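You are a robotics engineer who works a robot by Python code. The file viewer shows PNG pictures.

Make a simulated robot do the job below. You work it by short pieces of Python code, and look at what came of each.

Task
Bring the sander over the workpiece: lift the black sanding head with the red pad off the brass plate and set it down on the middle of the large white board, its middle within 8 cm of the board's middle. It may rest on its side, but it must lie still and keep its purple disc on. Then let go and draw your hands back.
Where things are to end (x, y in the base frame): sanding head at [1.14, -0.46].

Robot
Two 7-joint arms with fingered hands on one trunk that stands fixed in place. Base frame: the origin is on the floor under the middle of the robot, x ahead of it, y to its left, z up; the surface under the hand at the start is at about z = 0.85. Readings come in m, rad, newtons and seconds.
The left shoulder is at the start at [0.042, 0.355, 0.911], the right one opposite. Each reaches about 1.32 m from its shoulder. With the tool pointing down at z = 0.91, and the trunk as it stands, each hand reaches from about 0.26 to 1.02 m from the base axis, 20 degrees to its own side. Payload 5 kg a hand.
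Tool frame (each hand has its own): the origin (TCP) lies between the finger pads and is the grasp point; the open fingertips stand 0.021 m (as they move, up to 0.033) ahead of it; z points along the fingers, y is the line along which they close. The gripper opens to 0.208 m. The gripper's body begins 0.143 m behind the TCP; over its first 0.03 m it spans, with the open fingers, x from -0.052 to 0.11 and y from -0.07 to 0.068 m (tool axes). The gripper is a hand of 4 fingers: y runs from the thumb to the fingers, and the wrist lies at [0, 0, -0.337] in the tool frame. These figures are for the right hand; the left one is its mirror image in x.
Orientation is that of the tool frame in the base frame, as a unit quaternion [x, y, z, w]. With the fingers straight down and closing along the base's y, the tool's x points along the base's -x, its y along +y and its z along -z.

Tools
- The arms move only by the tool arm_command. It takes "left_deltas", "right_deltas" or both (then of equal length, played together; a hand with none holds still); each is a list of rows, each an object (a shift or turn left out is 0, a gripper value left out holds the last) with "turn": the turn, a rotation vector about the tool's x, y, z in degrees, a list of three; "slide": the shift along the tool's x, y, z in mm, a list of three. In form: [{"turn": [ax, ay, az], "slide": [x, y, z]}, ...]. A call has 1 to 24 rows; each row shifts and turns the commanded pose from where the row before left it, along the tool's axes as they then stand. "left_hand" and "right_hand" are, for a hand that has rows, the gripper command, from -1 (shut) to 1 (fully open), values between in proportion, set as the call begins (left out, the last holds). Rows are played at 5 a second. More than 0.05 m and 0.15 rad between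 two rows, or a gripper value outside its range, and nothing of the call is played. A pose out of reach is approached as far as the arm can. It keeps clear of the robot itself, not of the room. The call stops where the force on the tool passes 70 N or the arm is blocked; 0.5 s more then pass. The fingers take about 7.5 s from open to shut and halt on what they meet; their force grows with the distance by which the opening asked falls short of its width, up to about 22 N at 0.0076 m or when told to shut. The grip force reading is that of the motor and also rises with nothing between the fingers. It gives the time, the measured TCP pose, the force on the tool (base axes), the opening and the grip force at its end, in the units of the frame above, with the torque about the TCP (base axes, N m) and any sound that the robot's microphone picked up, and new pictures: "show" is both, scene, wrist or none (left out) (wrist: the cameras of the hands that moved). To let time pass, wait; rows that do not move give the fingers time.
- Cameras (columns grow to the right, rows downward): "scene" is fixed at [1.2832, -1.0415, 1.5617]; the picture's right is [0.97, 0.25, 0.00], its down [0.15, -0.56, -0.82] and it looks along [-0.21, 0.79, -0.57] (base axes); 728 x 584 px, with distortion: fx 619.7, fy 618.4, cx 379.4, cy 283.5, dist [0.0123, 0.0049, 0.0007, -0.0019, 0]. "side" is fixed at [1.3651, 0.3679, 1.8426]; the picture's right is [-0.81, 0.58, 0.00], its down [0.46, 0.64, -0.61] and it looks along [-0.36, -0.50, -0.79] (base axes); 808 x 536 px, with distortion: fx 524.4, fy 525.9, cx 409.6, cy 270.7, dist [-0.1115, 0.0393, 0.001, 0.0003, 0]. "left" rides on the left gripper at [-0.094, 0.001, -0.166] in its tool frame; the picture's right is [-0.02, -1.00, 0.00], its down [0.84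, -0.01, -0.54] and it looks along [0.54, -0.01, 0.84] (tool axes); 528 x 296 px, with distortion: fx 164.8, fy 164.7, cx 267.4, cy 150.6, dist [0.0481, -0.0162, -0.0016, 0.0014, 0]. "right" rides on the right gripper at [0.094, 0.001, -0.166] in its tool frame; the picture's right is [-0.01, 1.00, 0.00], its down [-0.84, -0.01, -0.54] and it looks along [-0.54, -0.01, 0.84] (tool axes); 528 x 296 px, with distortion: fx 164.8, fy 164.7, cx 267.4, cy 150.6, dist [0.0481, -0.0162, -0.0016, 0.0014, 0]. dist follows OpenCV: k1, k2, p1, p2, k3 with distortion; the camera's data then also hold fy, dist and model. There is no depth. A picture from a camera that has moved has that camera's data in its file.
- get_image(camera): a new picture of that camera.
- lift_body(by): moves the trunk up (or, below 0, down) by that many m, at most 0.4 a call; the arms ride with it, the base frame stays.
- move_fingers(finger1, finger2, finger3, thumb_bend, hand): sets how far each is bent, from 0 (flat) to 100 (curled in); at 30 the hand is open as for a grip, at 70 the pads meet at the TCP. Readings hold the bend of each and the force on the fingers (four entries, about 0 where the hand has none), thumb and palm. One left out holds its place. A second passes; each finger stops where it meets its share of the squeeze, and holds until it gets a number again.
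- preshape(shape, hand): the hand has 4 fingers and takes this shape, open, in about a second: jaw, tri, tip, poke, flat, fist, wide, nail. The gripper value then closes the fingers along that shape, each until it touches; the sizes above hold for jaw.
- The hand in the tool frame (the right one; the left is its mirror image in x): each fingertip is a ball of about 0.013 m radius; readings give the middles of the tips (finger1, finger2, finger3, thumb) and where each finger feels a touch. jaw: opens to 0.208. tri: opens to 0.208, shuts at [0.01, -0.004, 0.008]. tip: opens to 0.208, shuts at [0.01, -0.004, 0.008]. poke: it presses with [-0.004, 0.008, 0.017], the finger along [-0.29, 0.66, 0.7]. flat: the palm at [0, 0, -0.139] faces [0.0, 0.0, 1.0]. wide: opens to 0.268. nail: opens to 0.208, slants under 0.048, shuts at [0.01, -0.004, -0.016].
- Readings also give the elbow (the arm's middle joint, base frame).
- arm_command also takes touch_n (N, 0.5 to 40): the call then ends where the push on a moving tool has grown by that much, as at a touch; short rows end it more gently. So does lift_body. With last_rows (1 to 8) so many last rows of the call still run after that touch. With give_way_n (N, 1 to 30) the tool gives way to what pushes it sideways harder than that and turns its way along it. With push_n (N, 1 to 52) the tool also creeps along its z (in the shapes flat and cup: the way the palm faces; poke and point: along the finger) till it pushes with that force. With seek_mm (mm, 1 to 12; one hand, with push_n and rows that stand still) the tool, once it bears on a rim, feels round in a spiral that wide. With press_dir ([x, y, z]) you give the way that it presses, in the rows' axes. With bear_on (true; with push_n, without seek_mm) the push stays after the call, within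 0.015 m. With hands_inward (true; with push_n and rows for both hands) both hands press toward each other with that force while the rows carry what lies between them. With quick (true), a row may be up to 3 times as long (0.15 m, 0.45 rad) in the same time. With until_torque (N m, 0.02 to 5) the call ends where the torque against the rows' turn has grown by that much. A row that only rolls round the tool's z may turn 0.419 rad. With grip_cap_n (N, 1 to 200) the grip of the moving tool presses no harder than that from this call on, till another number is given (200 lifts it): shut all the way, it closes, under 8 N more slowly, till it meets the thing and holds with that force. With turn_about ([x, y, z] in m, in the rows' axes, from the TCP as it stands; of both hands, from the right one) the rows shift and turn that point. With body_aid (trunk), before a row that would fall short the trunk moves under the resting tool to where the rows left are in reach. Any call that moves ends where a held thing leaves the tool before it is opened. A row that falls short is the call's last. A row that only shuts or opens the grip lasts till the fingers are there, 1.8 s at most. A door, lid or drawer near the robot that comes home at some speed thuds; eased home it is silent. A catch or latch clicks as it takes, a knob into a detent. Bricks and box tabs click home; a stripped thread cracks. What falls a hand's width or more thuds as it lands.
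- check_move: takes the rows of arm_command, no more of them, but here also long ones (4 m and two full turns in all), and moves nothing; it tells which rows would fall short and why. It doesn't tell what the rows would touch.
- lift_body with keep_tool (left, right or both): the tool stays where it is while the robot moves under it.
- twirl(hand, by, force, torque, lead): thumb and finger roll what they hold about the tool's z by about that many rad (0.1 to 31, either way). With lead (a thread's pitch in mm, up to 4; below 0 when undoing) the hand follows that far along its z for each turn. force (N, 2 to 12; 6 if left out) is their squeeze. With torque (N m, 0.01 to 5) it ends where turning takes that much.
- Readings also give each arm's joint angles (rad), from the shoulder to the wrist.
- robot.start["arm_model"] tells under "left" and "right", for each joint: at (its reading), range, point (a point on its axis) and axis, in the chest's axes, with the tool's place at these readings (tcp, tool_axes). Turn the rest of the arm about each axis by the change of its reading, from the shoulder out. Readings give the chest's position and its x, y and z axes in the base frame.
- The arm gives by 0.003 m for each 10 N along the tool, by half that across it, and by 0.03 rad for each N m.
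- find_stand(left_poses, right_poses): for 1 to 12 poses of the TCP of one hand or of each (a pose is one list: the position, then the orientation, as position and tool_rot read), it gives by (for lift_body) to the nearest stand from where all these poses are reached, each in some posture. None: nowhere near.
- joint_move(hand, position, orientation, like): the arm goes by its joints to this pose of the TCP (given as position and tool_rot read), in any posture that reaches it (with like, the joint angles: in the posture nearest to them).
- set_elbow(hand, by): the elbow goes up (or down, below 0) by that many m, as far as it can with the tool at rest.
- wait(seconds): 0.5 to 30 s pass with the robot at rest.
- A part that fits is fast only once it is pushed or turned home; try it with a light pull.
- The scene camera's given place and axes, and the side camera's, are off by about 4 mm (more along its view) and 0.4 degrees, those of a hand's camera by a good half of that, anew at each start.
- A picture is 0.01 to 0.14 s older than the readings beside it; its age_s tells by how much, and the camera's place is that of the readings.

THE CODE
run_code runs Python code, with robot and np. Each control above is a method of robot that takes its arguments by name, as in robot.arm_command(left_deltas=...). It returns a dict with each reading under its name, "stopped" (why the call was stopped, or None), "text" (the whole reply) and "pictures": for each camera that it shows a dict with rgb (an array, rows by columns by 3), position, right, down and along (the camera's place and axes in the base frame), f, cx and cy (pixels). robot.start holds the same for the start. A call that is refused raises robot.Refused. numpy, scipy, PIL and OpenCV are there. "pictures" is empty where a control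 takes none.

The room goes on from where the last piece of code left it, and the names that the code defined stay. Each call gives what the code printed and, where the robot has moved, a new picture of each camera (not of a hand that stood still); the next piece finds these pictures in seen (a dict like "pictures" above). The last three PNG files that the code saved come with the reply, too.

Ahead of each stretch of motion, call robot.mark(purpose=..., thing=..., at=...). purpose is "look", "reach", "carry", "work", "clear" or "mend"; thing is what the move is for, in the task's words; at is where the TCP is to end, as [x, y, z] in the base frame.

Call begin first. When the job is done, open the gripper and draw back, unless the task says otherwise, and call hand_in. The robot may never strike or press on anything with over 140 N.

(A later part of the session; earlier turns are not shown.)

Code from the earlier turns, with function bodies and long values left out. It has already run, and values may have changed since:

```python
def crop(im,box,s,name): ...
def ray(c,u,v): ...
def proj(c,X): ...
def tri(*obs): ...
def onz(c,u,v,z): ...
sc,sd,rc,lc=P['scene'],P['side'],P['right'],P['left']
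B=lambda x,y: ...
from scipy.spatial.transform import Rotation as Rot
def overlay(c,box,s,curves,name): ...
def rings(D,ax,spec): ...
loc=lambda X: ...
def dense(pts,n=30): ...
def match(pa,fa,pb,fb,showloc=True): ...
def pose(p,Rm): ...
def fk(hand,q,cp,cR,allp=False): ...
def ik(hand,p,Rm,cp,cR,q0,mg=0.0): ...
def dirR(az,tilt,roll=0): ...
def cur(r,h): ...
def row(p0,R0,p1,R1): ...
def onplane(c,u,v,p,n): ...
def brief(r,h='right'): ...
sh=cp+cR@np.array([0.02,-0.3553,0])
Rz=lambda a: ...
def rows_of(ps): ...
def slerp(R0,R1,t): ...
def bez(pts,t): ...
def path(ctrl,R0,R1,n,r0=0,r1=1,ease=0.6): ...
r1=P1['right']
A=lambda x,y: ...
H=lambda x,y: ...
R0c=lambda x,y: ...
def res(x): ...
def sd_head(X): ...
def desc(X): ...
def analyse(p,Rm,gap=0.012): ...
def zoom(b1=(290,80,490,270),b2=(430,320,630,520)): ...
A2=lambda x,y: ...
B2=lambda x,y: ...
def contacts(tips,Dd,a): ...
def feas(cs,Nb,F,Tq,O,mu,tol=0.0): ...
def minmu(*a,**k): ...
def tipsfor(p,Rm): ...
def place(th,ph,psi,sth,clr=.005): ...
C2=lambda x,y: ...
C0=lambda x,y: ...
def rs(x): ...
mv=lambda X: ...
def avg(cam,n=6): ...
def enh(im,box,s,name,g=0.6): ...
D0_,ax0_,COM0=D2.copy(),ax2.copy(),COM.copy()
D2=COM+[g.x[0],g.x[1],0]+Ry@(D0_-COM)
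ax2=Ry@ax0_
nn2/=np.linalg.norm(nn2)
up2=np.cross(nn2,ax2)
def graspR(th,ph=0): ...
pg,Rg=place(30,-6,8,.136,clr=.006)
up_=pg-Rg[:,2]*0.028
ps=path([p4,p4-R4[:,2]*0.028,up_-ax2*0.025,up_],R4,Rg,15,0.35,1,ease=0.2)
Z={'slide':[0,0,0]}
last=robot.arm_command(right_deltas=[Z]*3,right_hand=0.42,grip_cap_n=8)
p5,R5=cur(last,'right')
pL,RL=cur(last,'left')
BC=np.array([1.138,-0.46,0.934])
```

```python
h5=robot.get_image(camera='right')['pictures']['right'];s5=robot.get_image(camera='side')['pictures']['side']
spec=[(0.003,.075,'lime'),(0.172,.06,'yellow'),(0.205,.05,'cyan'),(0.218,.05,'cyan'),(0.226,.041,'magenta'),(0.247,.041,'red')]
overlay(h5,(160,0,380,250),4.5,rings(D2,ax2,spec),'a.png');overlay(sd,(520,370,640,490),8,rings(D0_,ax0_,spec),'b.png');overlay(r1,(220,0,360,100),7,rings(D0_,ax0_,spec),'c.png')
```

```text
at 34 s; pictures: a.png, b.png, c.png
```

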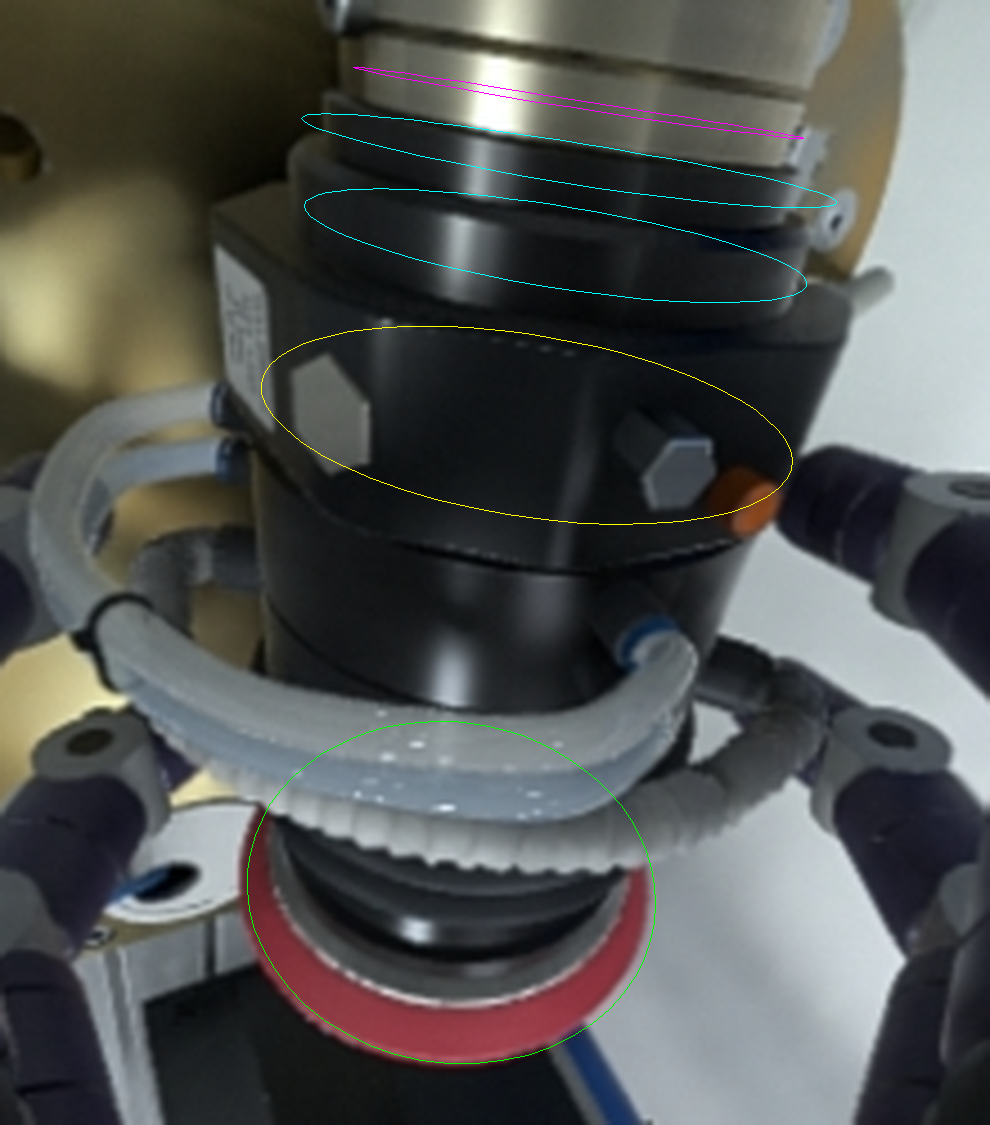

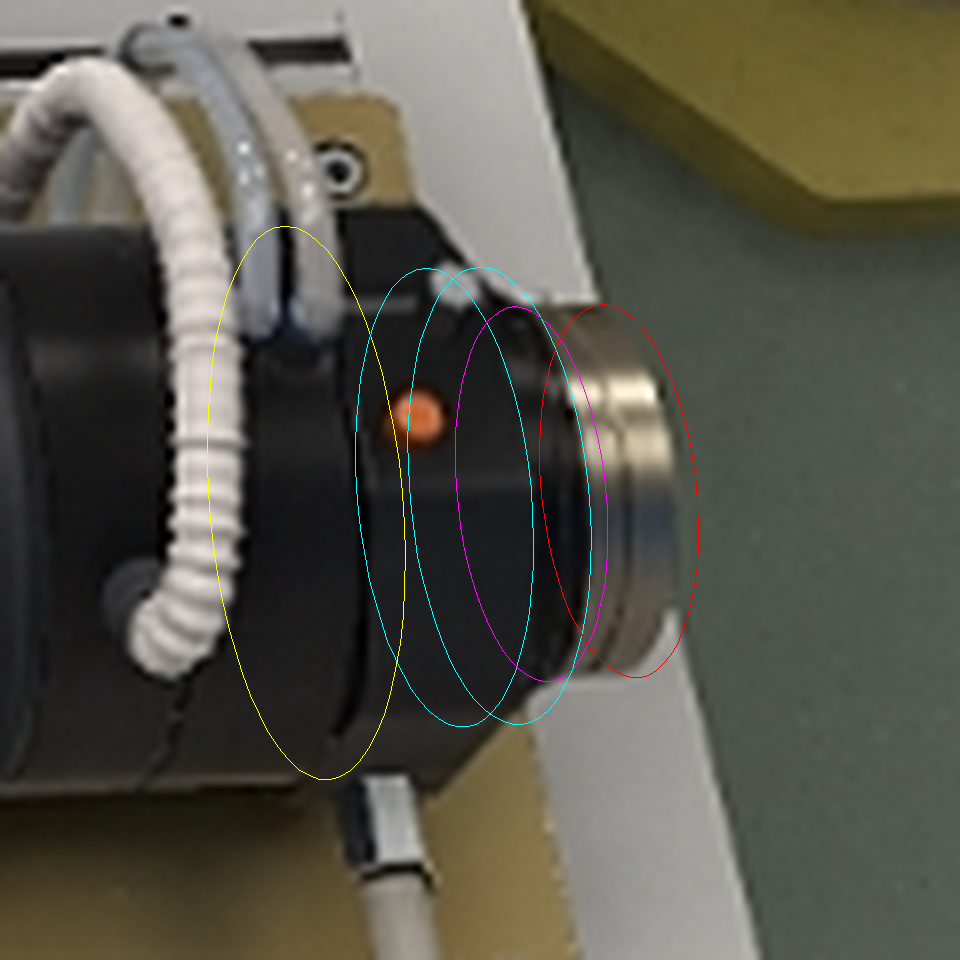

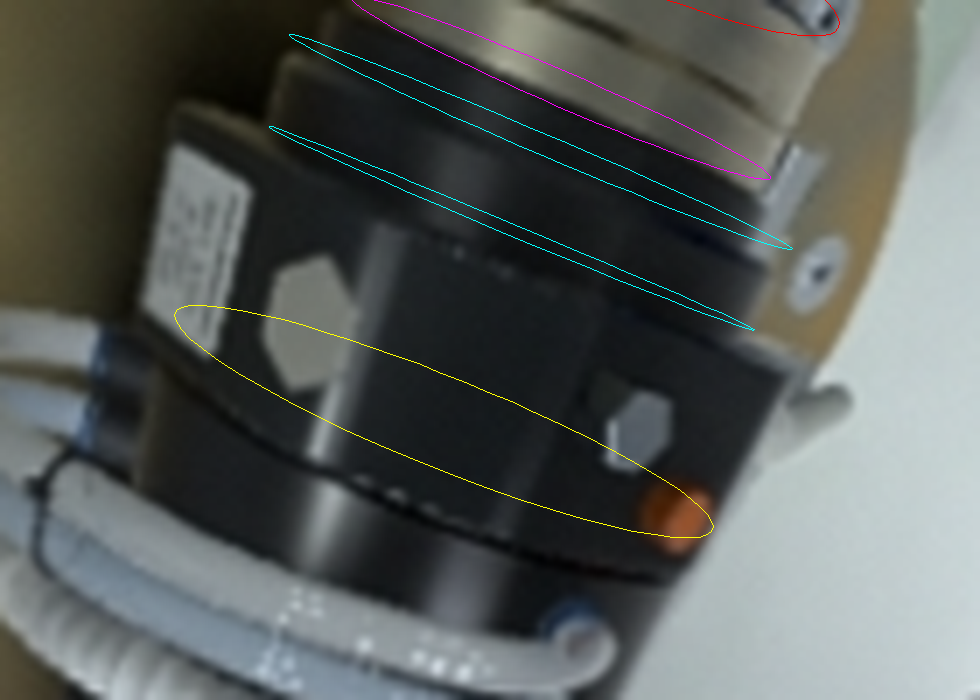

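```python
prof=[(-0.002,.004,.075),(.004,.012,.071),(.012,.019,.065),(.019,.036,.060),(.036,.049,.055),(.049,.106,.066),(.106,.166,.060),(.166,.201,.065),(.201,.214,.05),(.214,.222,.0435),(.222,.244,.041)]
p5u=np.array([0.9864,0.2176,0.9625]);R5u=Rot.from_quat([0.181,0.945,0.214,0.1685]).as_matrix()
def leftgrasp(tilt,s=.229,u=-.032):
    az=np.degrees(np.arctan2(-ax2[1],-ax2[0]));Rm=dirR(az,tilt)
    return D2+ax2*s+up2*u-Rm@np.array([.029,0,.010]),Rm
MID=D2+ax2*.122
def carry(ctrl,yaw,n,hands,mid,r0=0,r1=1,ease=.6,Rx=None):
    ps=path(ctrl,np.eye(3),Rz(yaw) if Rx is None else Rx,n,r0,r1,ease)
    return [[(c+Q@(p-mid),Q@Rm) for c,Q in ps] for p,Rm in hands]
for cfg in ((32,-8,20,.093),(33,-8,20,.093),(32,-10,20,.092)):
  pr,Rr=place(*cfg,clr=.006);print(cfg,np.linalg.norm(pr-Rr[:,2]*.337-sh).round(3));analyse(pr,Rr,.008)
  for tilt in (63,67):
    pl,Rl=leftgrasp(tilt)
    for off,yaw in (((-.02,.02),-22),((-.03,.025),-20),((-.03,.035),-20),((-.035,.03),-15)):
        E=np.array([1.138+off[0],-.46+off[1],MID[2]-.009])
        Q=Rz(yaw);Qh=Rz(yaw/2);U=MID+[-.01,-.025,.14];Hm=np.array([1.01,-.12,1.085])
        seq=lambda p0,R0,p,Rm:[(p0,R0),(p-Rm[:,2]*.03,Rm),(p,Rm),(U+p-MID,Rm),(Hm+Qh@(p-MID),Qh@Rm),(E+[0,0,.08]+Q@(p-MID),Q@Rm),(E+Q@(p-MID),Q@Rm)]
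        t=robot.check_move(right_deltas=rows_of(seq(p5u,R5u,pr,Rr)),left_deltas=rows_of(seq(pL,RL,pl,Rl)))['text']
        print('     ',tilt,off,yaw,[x[:110] for x in t.split('\n') if 'fingertips' not in x])
```

```text
(32, -8, 20, 0.093) 0.961
   f1 y=0.0860 bend=41.9 s=0.147 r=0.073 ang=20 clr_plate=0.0757 | open s=0.149 r=0.080 ang=21 clr_plate=0.0791
   f2 y=0.0730 bend=46.9 s=0.088 r=0.079 ang=27 clr_plate=0.0915 | open s=0.091 r=0.086 ang=27 clr_plate=0.0949
   f3 y=0.0880 bend=41.2 s=0.034 r=0.073 ang=-32 clr_plate=0.0226 | open s=0.031 r=0.080 ang=-31 clr_plate=0.0191
   th y=0.0730 bend=46.9 s=0.093 r=0.079 ang=-38 clr_plate=0.0076 | open s=0.090 r=0.086 ang=-37 clr_plate=0.0042
      63 (-0.02, 0.02) -22 ["left hand would fall short: row 5, 6 (row 5: the arm would meet the robot's body; short by 0.007 m and 0.0 rad"]
      63 (-0.03, 0.025) -20 ["left hand would fall short: row 6 (row 6: the arm would meet the robot's body; short by 0.011 m and 0.0 rad; t"]
      63 (-0.03, 0.035) -20 ['every row is in reach']
      63 (-0.035, 0.03) -15 ['every row is in reach']
      67 (-0.02, 0.02) -22 ["left hand would fall short: row 6 (row 6: the arm would meet the robot's body; short by 0.039 m and 0.0 rad; t"]
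      67 (-0.03, 0.025) -20 ['every row is in reach']
      67 (-0.03, 0.035) -20 ['every row is in reach']
      67 (-0.035, 0.03) -15 ['every row is in reach']
(33, -8, 20, 0.093) 0.956
   f1 y=0.0865 bend=41.7 s=0.147 r=0.073 ang=22 clr_plate=0.0781 | open s=0.149 r=0.080 ang=22 clr_plate=0.0816
   f2 y=0.0730 bend=46.9 s=0.088 r=0.079 ang=29 clr_plate=0.0937 | open s=0.091 r=0.086 ang=29 clr_plate=0.0972
   f3 y=0.0880 bend=41.2 s=0.034 r=0.073 ang=-32 clr_plate=0.0225 | open s=0.031 r=0.080 ang=-32 clr_plate=0.0190
   th y=0.0730 bend=46.9 s=0.093 r=0.079 ang=-38 clr_plate=0.0076 | open s=0.090 r=0.086 ang=-37 clr_plate=0.0040
      63 (-0.02, 0.02) -22 ["left hand would fall short: row 5, 6 (row 5: the arm would meet the robot's body; short by 0.007 m and 0.0 rad"]
      63 (-0.03, 0.025) -20 ["left hand would fall short: row 6 (row 6: the arm would meet the robot's body; short by 0.011 m and 0.0 rad; t"]
      63 (-0.03, 0.035) -20 ['every row is in reach']
      63 (-0.035, 0.03) -15 ['every row is in reach']
      67 (-0.02, 0.02) -22 ["left hand would fall short: row 6 (row 6: the arm would meet the robot's body; short by 0.039 m and 0.0 rad; t"]
      67 (-0.03, 0.025) -20 ['every row is in reach']
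      67 (-0.03, 0.035) -20 ['every row is in reach']
      67 (-0.035, 0.03) -15 ['every row is in reach']
(32, -10, 20, 0.092) 0.956
   f1 y=0.0855 bend=42.1 s=0.145 r=0.073 ang=18 clr_plate=0.0739 | open s=0.148 r=0.080 ang=19 clr_plate=0.0772
   f2 y=0.0730 bend=46.9 s=0.087 r=0.079 ang=27 clr_plate=0.0916 | open s=0.090 r=0.086 ang=27 clr_plate=0.0949
   f3 y=0.0880 bend=41.2 s=0.033 r=0.073 ang=-30 clr_plate=0.0243 | open s=0.030 r=0.080 ang=-30 clr_plate=0.0209
   th y=0.0730 bend=46.9 s=0.092 r=0.079 ang=-38 clr_plate=0.0076 | open s=0.089 r=0.086 ang=-37 clr_plate=0.0043
      63 (-0.02, 0.02) -22 ["left hand would fall short: row 5, 6 (row 5: the arm would meet the robot's body; short by 0.007 m and 0.0 rad"]
      63 (-0.03, 0.025) -20 ["left hand would fall short: row 6 (row 6: the arm would meet the robot's body; short by 0.011 m and 0.0 rad; t"]
      63 (-0.03, 0.035) -20 ['every row is in reach']
      63 (-0.035, 0.03) -15 ['every row is in reach']
      67 (-0.02, 0.02) -22 ["left hand would fall short: row 6 (row 6: the arm would meet the robot's body; short by 0.039 m and 0.0 rad; t"]
      67 (-0.03, 0.025) -20 ['every row is in reach']
      67 (-0.03, 0.035) -20 ['every row is in reach']
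      67 (-0.035, 0.03) -15 ['every row is in reach']
at 34 s; pictures: scene, side
```

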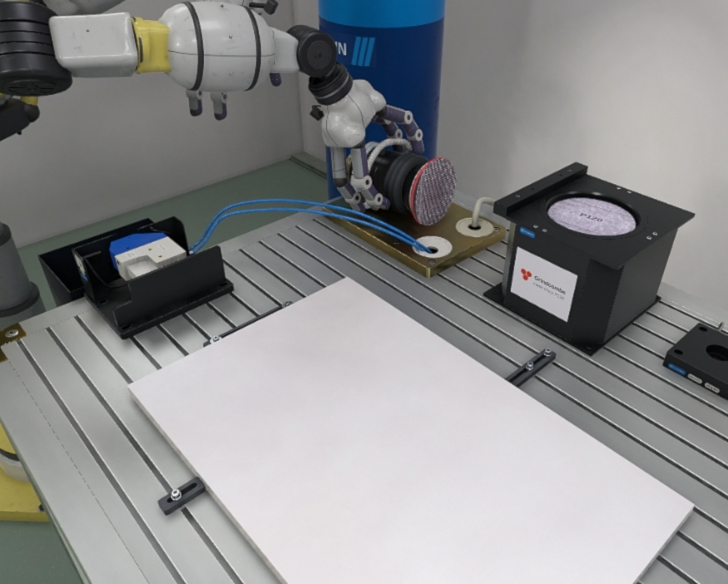

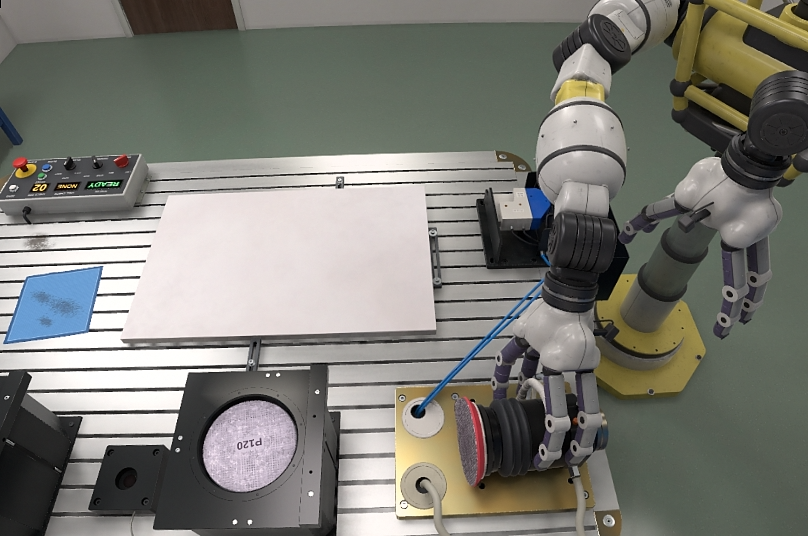

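```python
pr,Rr=place(31.5,-8,20,.092,clr=.005);pl,Rl=leftgrasp(67)
upr=pr-Rr[:,2]*0.028;prel=pl-Rl[:,2]*0.06
N=20
psr=[(p5u,R5u)]*3+path([p5u,p5u-R5u[:,2]*0.012,upr+ax2*.015,upr],R5u,Rr,N-3,0.15,1,ease=.6)
psl=path([pL,np.array([0.70,0.33,1.08]),prel-Rl[:,2]*0.09,prel],RL,Rl,N,0,0.9)
rr_,rl_=rows_of(psr),rows_of(psl)
print(max(np.linalg.norm(x['slide']) for x in rl_),max(np.linalg.norm(x['turn']) for x in rl_))
hp=lambda sg:np.array([[x,y,z] for x in(-.029,.029) for y,z in((.117,.008),(-.117,.008),(.093,-.08),(-.093,-.08))]+[[sg*.1,0,-.166],[0,0,-.18],[0,0,-.337]])
print(min(np.linalg.norm((a+hp(1)@Ra.T)[:,None]-(b+hp(-1)@Rb.T)[None],axis=2).min() for (a,Ra),(b,Rb) in zip(psr+[(pr,Rr)],psl+[(pl,Rl)])), min((b+hp(-1)@Rb.T)[:,2].min() for b,Rb in psl))
c=robot.check_move(right_deltas=rr_,left_deltas=rl_)['text'];print(c)
if c.startswith('every'):
    robot.mark(purpose='reach',thing='sanding head',at=pl.round(3).tolist())
    last=robot.arm_command(right_deltas=rr_,left_deltas=rl_,right_hand=0.85,left_hand=0.62,grip_cap_n=200);brief(last);brief(last,'left')
    for h in('right','left'):
        p,Rm=cur(last,h)
        for t in last[h+'_fingertips']: print(h,desc(p+Rm@np.array(t)))
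    print(cur(last,'right')[0]-upr,cur(last,'left')[0]-prel)
    hl=robot.get_image(camera='left')['pictures']['left'];hr=robot.get_image(camera='right')['pictures']['right']
    spec=[(0.003,.075,'lime'),(0.166,.06,'yellow'),(0.214,.05,'cyan'),(0.244,.041,'red')]
    overlay(hl,(130,0,400,230),4,rings(D2,ax2,spec),'a.png');overlay(hr,(130,0,400,250),4,rings(D2,ax2,spec),'b.png');overlay(robot.get_image(camera='side')['pictures']['side'],(430,320,700,536),4,rings(D2,ax2,spec),'c.png')
```

```text
20.89370479354966 5.064189372446492
0.054794849907574876 0.9268682142152667
every row is in reach
left fingertips at the last pose, as now bent (base frame): [[0.928, 0.397, 0.98], [0.908, 0.409, 0.926], [0.794, 0.204, 0.926], [0.814, 0.193, 0.98]]
right fingertips at the last pose, as now bent (base frame): [[0.991, 0.287, 0.984], [1.043, 0.272, 1.005], [1.031, 0.124, 0.936], [0.976, 0.119, 0.906]]
stopped None t 39.8
  position [1.0078, 0.2005, 0.9677]
  tool_rot [0.085, 0.953, 0.205, 0.208]
  force [0.0, -0.1, 0.0]
  wrist_torque [0.03, 0.01, 0.01]
  grip_width 0.1929
  finger_force 0.0
  bend [33.0, 33.0, 33.0, 33.0]
  finger forces [0.1, 0.0, 0.0, 0.0, 0.0, 0.1]
  fingertips [[0.0287, 0.1089, 0.0084], [-0.0288, 0.1087, 0.0081], [-0.0294, -0.1092, 0.009], [0.0298, -0.1089, 0.008]]
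  joint angles [1.782, -0.192, -2.059, 0.681, -1.094, 0.829, 2.559]
  elbow [0.5047, -0.224, 1.2975]
stopped None t 39.8
  position [0.8569, 0.3036, 0.9561]
  tool_rot [0.21, 0.807, -0.14, 0.534]
  force [0.4, -0.2, 0.2]
  wrist_torque [0.01, 0.0, -0.03]
  grip_width 0.1676
  finger_force 0.0
  bend [38.0, 38.0, 38.0, 38.0]
  finger forces [0.0, 0.0, 0.0, 0.0, 0.0, 0.1]
  fingertips [[-0.0292, 0.0977, 0.0072], [0.029, 0.0974, 0.0077], [0.029, -0.0959, 0.0081], [-0.0287, -0.0964, 0.0081]]
  joint angles [1.407, 1.121, -1.635, 2.014, -2.691, 0.452, -0.494]
  elbow [0.2723, 0.7997, 1.1706]
right s=0.156 r=0.092 ang=38 clr_plate=0.1067
right s=0.103 r=0.112 ang=41 clr_plate=0.1277
right s=0.028 r=0.097 ang=-16 clr_plate=0.0344
right s=0.084 r=0.115 ang=-22 clr_plate=0.0139
left s=0.256 r=0.110 ang=26 clr_plate=0.0900
left s=0.283 r=0.099 ang=-2 clr_plate=0.0362
left s=0.283 r=0.095 ang=-2 clr_plate=0.0364
left s=0.256 r=0.106 ang=26 clr_plate=0.0895
[-2.99447233e-05 -1.41807604e-03 -1.66144773e-04] [ 0.00178384  0.00054301 -0.0005887 ]
at 40 s; pictures: scene, right, left, side, a.png, b.png, c.png
```

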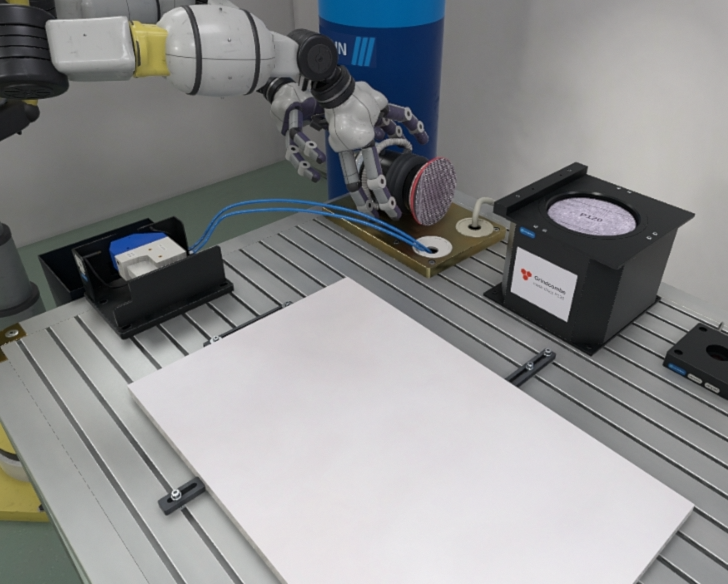

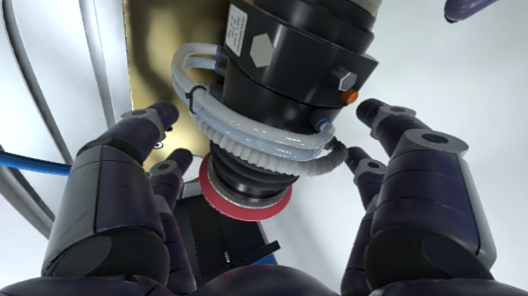

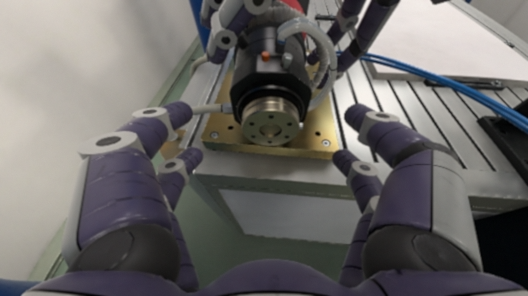

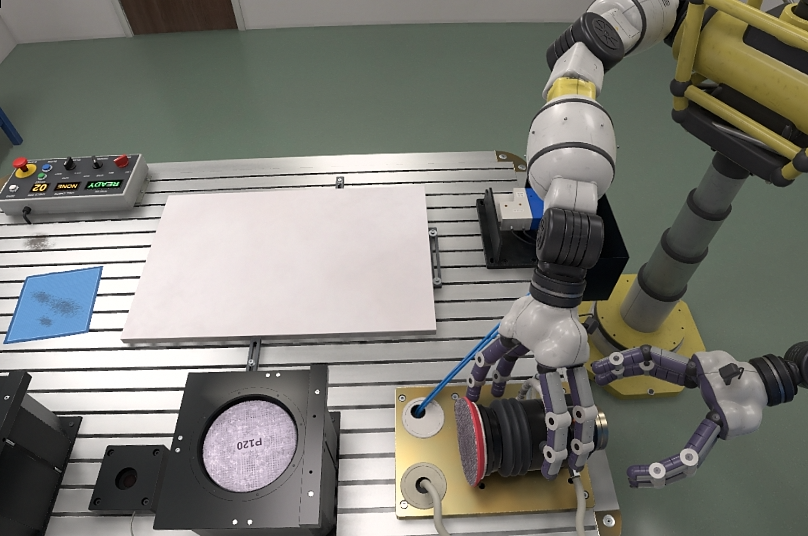

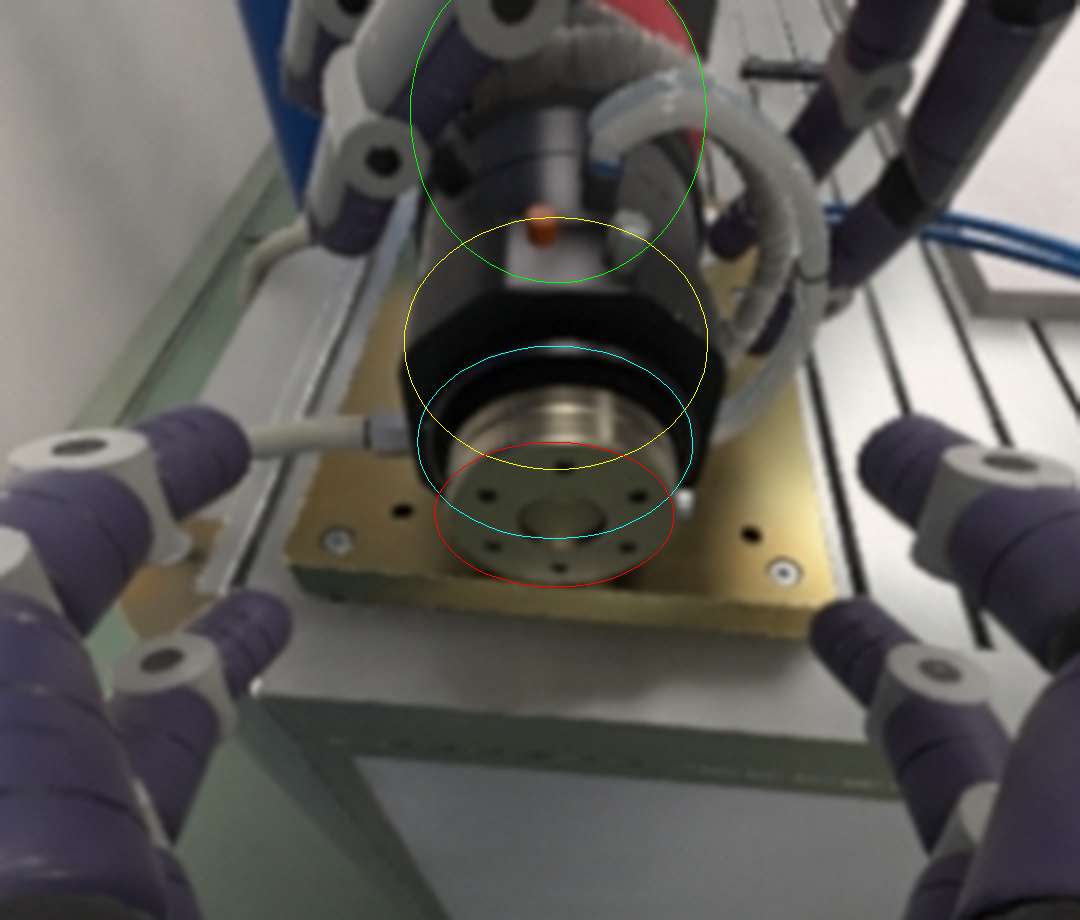

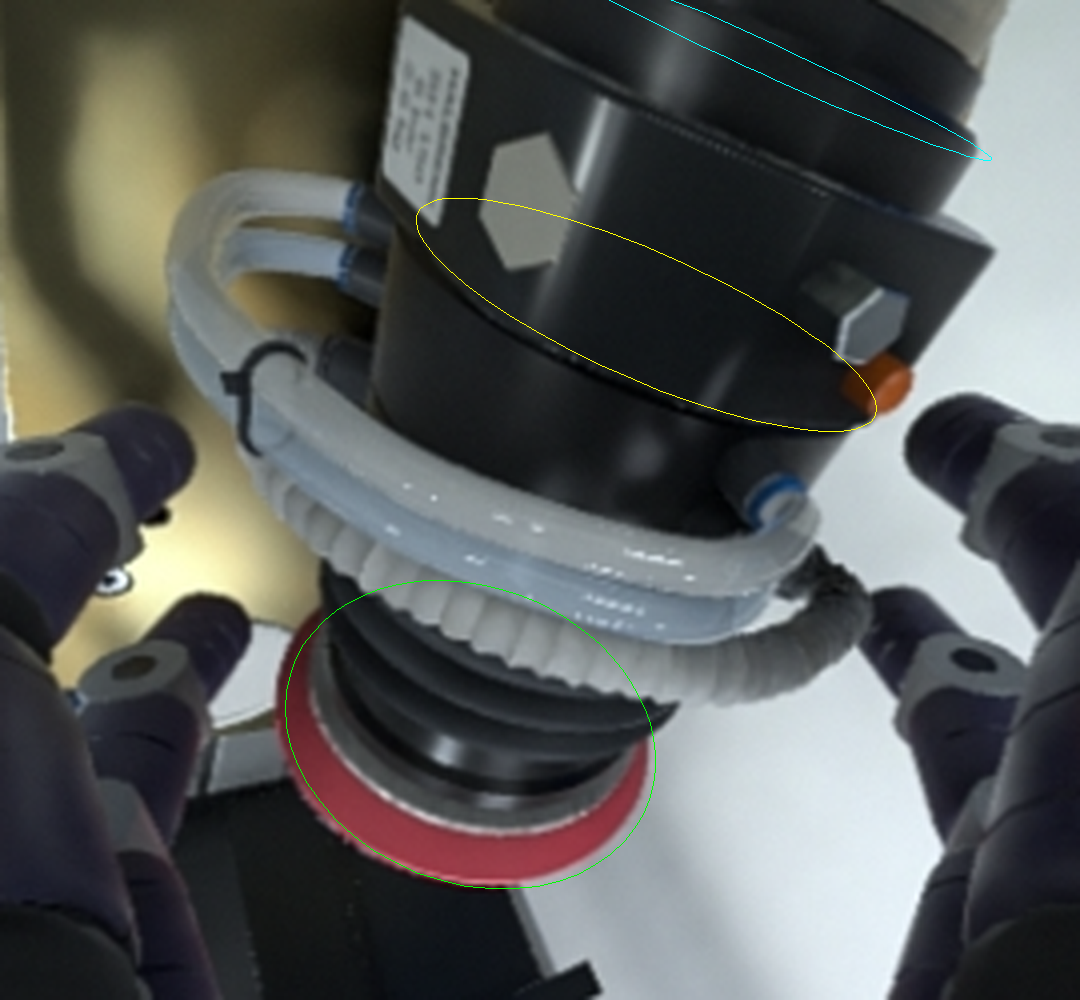

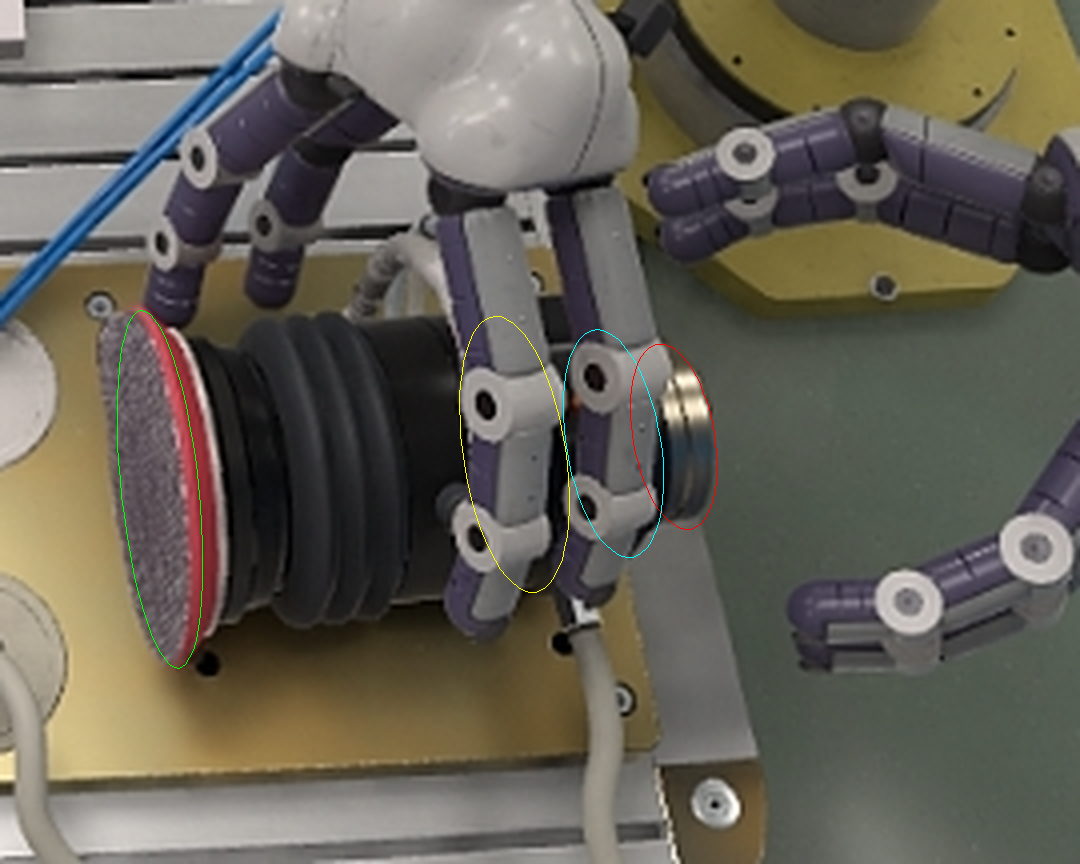

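```python
robot.move_fingers(finger1=35,finger2=41,finger3=35,thumb_bend=42,hand='right')
last=robot.move_fingers(finger1=42,finger2=46,finger3=46,thumb_bend=40,hand='left');print(last['right_fingertips'],last['left_fingertips'],last['right_finger forces'])
pr2=pr-Rr[:,2]*0.001;pl2=pl-nn2*0.002
if abs(last['right_fingertips'][3][1])<0.088:
    last=robot.arm_command(right_deltas=rows_of(path([upr,pr2],Rr,Rr,12,ease=.3)),left_deltas=rows_of(path([prel,pl2],Rl,Rl,12,ease=.3)),touch_n=5);brief(last);brief(last,'left')
def tipsdesc():
    for h in('right','left'):
        p,Rm=cur(last,h)
        for t in last[h+'_fingertips']: print(h,desc(p+Rm@np.array(t)))
tipsdesc()
def zoom2(b=(430,320,700,536)):
    crop(robot.get_image(camera='left')['pictures']['left']['rgb'],(100,0,430,260),3.2,'a.png');crop(robot.get_image(camera='right')['pictures']['right']['rgb'],(60,0,470,296),2.6,'b.png');crop(robot.get_image(camera='side')['pictures']['side']['rgb'],b,4,'c.png')
zoom2()
```

```text
[[0.0288, 0.1041, 0.0094], [-0.029, 0.0883, 0.0083], [-0.0293, -0.1025, 0.0087], [0.0303, -0.083, 0.0074]] [[-0.0295, 0.085, 0.0076], [0.0289, 0.0741, 0.0094], [0.029, -0.0752, 0.0089], [-0.0294, -0.09, 0.0089]] [0.0, 0.1, 0.0, 0.0, 0.1, 0.0]
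stopped None t 45.3
  position [1.0167, 0.2104, 0.9434]
  tool_rot [0.085, 0.953, 0.204, 0.207]
  force [0.5, 0.1, -0.7]
  wrist_torque [-0.03, 0.01, 0.0]
  grip_width 0.1705
  finger_force 0.1
  bend [35.0, 41.0, 35.0, 41.0]
  finger forces [0.0, 0.0, 0.0, 0.0, 0.0, 0.0]
  fingertips [[0.0288, 0.1041, 0.0094], [-0.029, 0.0883, 0.0083], [-0.0293, -0.1025, 0.0087], [0.03, -0.082, 0.0076]]
  joint angles [1.723, -0.248, -2.049, 0.559, -1.087, 0.846, 2.498]
  elbow [0.502, -0.2022, 1.2696]
stopped None t 45.3
  position [0.9006, 0.2774, 0.9318]
  tool_rot [0.209, 0.807, -0.14, 0.535]
  force [-0.4, -0.6, 0.5]
  wrist_torque [0.0, -0.01, -0.01]
  grip_width 0.1609
  finger_force 0.1
  bend [42.0, 46.0, 46.0, 42.0]
  finger forces [0.0, 0.1, 0.0, 0.0, 0.0, 0.0]
  fingertips [[-0.0295, 0.085, 0.0076], [0.0297, 0.0746, 0.0077], [0.0302, -0.0752, 0.0081], [-0.0294, -0.09, 0.0089]]
  joint angles [1.311, 1.014, -1.546, 1.899, -2.684, 0.456, -0.545]
  elbow [0.3115, 0.7674, 1.1338]
right s=0.154 r=0.087 ang=19 clr_plate=0.0794
right s=0.095 r=0.091 ang=25 clr_plate=0.0944
right s=0.030 r=0.089 ang=-32 clr_plate=0.0132
right s=0.092 r=0.091 ang=-37 clr_plate=0.0015
left s=0.207 r=0.087 ang=13 clr_plate=0.0658
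left s=0.235 r=0.081 ang=-24 clr_plate=0.0113
left s=0.234 r=0.082 ang=-24 clr_plate=0.0110
left s=0.206 r=0.092 ang=12 clr_plate=0.0656
at 45 s; pictures: scene, right, left, side, a.png, b.png, c.png
```

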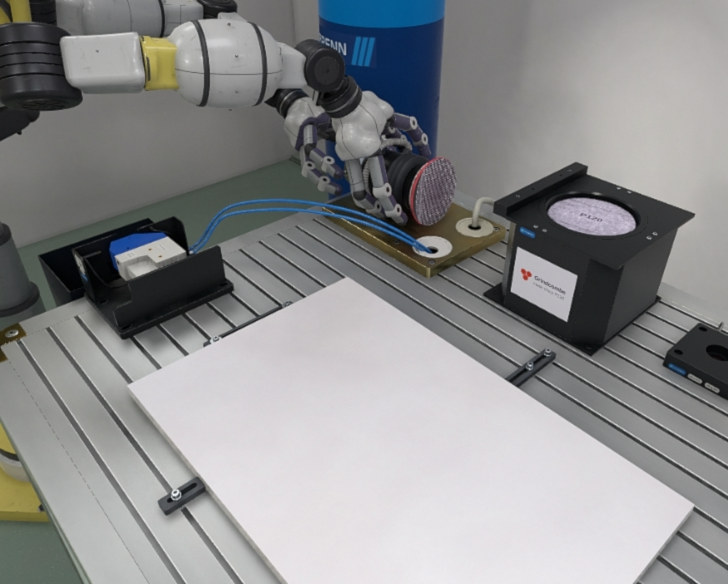

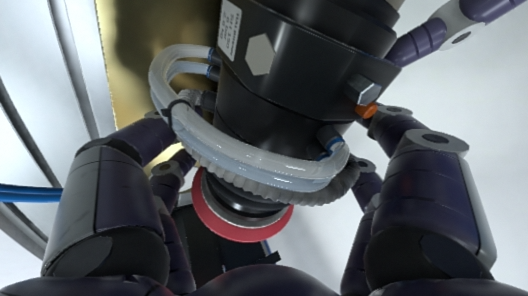

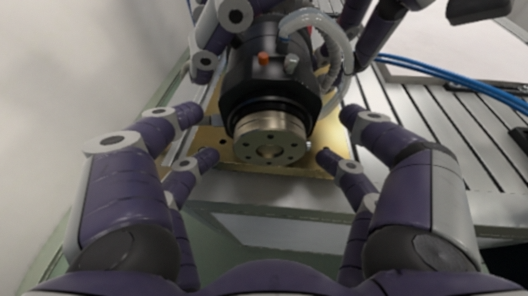

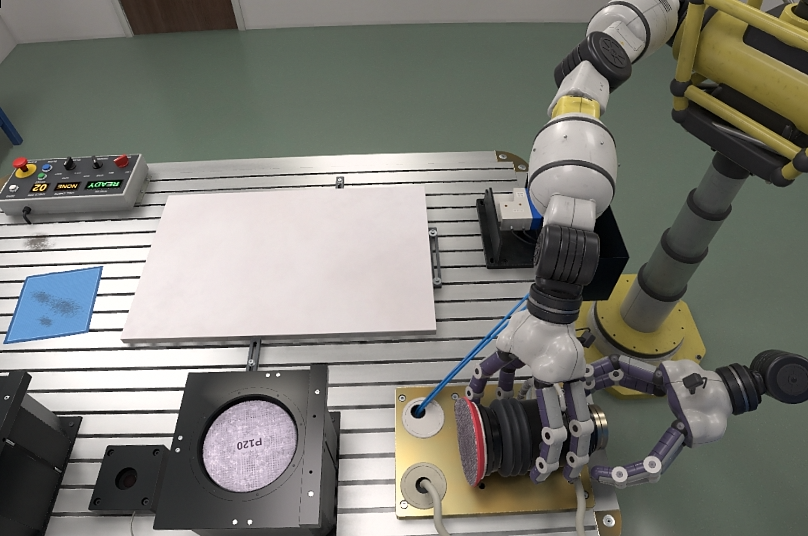

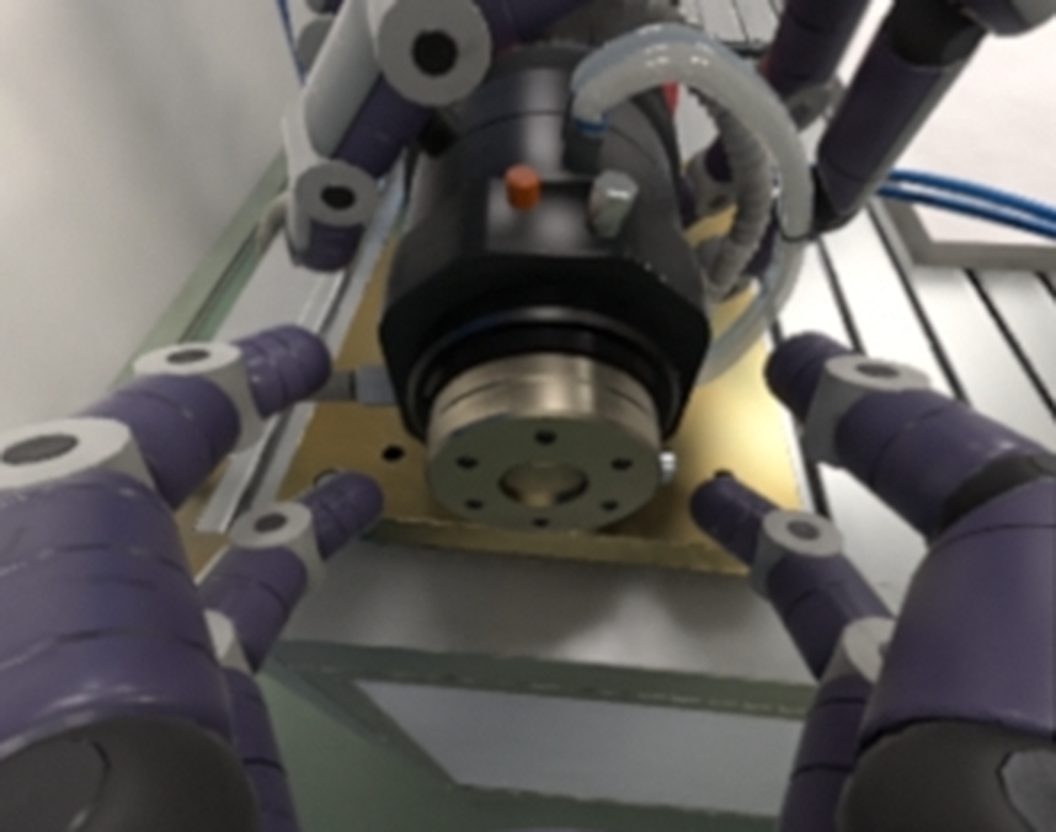

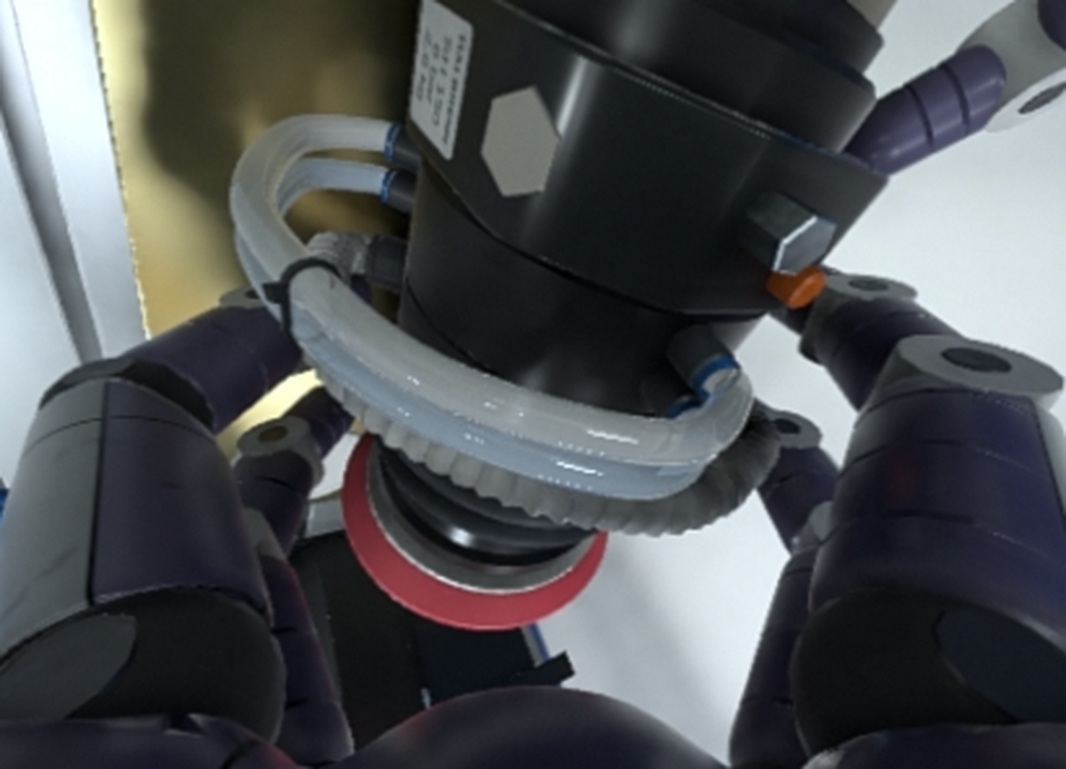

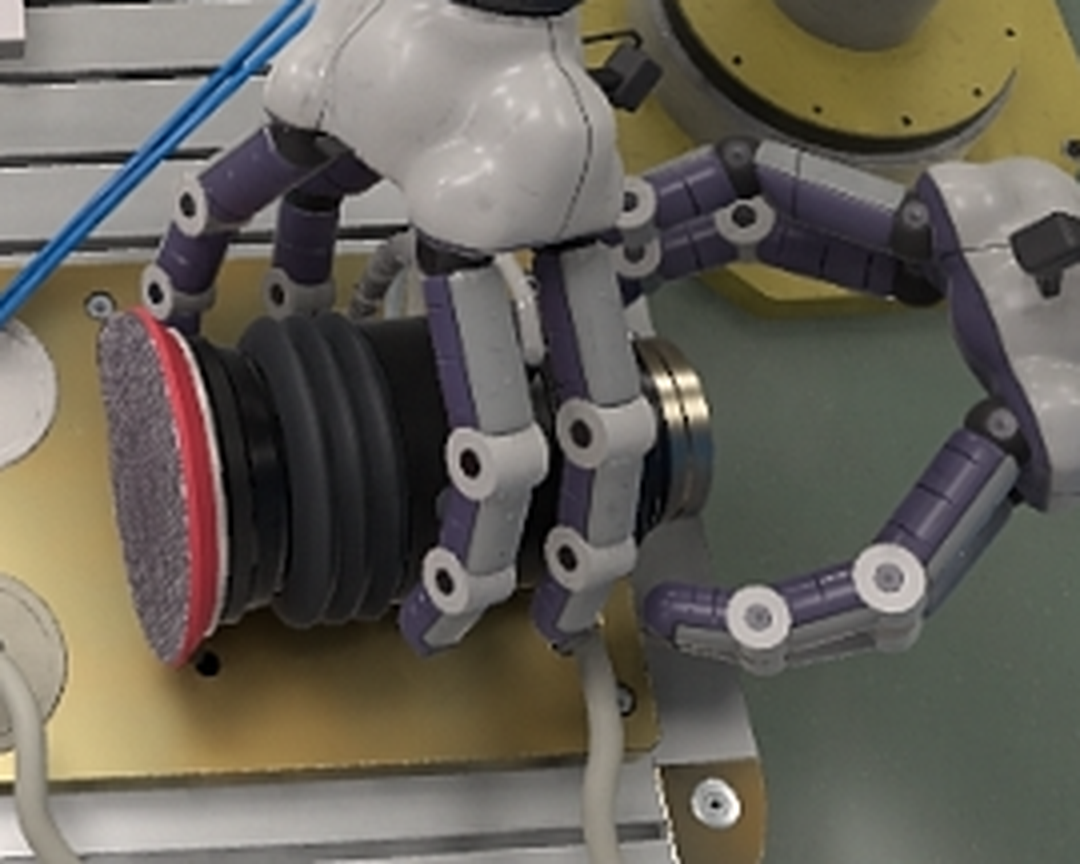

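```python
pl3=pl2-ax2*0.0055
last=robot.arm_command(left_deltas=rows_of(path([pl2,pl3],Rl,Rl,2,ease=0)))
last=robot.move_fingers(finger1=100,finger2=100,finger3=100,thumb_bend=100,hand='right');print(last['right_finger forces'],last['right_force'])
last=robot.move_fingers(finger2=70,finger3=70,hand='left');brief(last);brief(last,'left');print(last.get('right_touch'),last.get('left_touch'))
tipsdesc();zoom2()
```

```text
[10.3, 10.0, 4.9, 0.0, 21.0, 0.1] [-1.7, -3.3, -0.5]
stopped None t 48.8
  position [1.0186, 0.2084, 0.9425]
  tool_rot [0.086, 0.952, 0.203, 0.211]
  force [0.5, -3.8, 0.1]
  wrist_torque [0.03, -0.13, 0.05]
  grip_width 0.1373
  finger_force 22.3
  bend [42.0, 47.0, 43.0, 49.0]
  finger forces [9.4, 10.1, 5.2, 0.0, 20.8, 0.1]
  fingertips [[0.0294, 0.0853, 0.0124], [-0.0286, 0.0711, 0.0088], [-0.029, -0.0826, 0.0109], [0.0305, -0.0671, 0.0088]]
  joint angles [1.726, -0.243, -2.056, 0.574, -1.094, 0.834, 2.51]
  elbow [0.5018, -0.2015, 1.2696]
stopped None t 48.8
  position [0.905, 0.2721, 0.9323]
  tool_rot [0.208, 0.807, -0.139, 0.536]
  force [-0.3, -0.1, -0.7]
  wrist_torque [-0.01, 0.03, 0.01]
  grip_width 0.1634
  finger_force 1.1
  bend [42.0, 55.0, 55.0, 42.0]
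  finger forces [0.0, 0.5, 1.0, 0.0, 0.0, 0.0]
  fingertips [[-0.0295, 0.085, 0.0076], [0.0293, 0.05, 0.0117], [0.0282, -0.0494, 0.0121], [-0.0288, -0.0928, 0.0078]]
  joint angles [1.314, 1.004, -1.545, 1.888, -2.679, 0.456, -0.548]
  elbow [0.3147, 0.7651, 1.1373]
[[0.0316, 0.0766, 0.0047], [-0.0261, 0.0639, 0.0084], [-0.0323, -0.0728, 0.0115], [0.0286, -0.0583, 0.0047]] [None, [0.0229, 0.0383, 0.014], [0.0229, -0.0398, 0.0135], None]
right s=0.145 r=0.070 ang=13 clr_plate=0.0675
right s=0.086 r=0.073 ang=24 clr_plate=0.0858
right s=0.034 r=0.072 ang=-35 clr_plate=0.0192
right s=0.095 r=0.078 ang=-40 clr_plate=0.0056
left s=0.201 r=0.085 ang=13 clr_plate=0.0664
left s=0.224 r=0.058 ang=-36 clr_plate=0.0107
left s=0.223 r=0.062 ang=-33 clr_plate=0.0117
left s=0.200 r=0.097 ang=11 clr_plate=0.0660
at 49 s; pictures: scene, right, left, side, a.png, b.png, c.png
```

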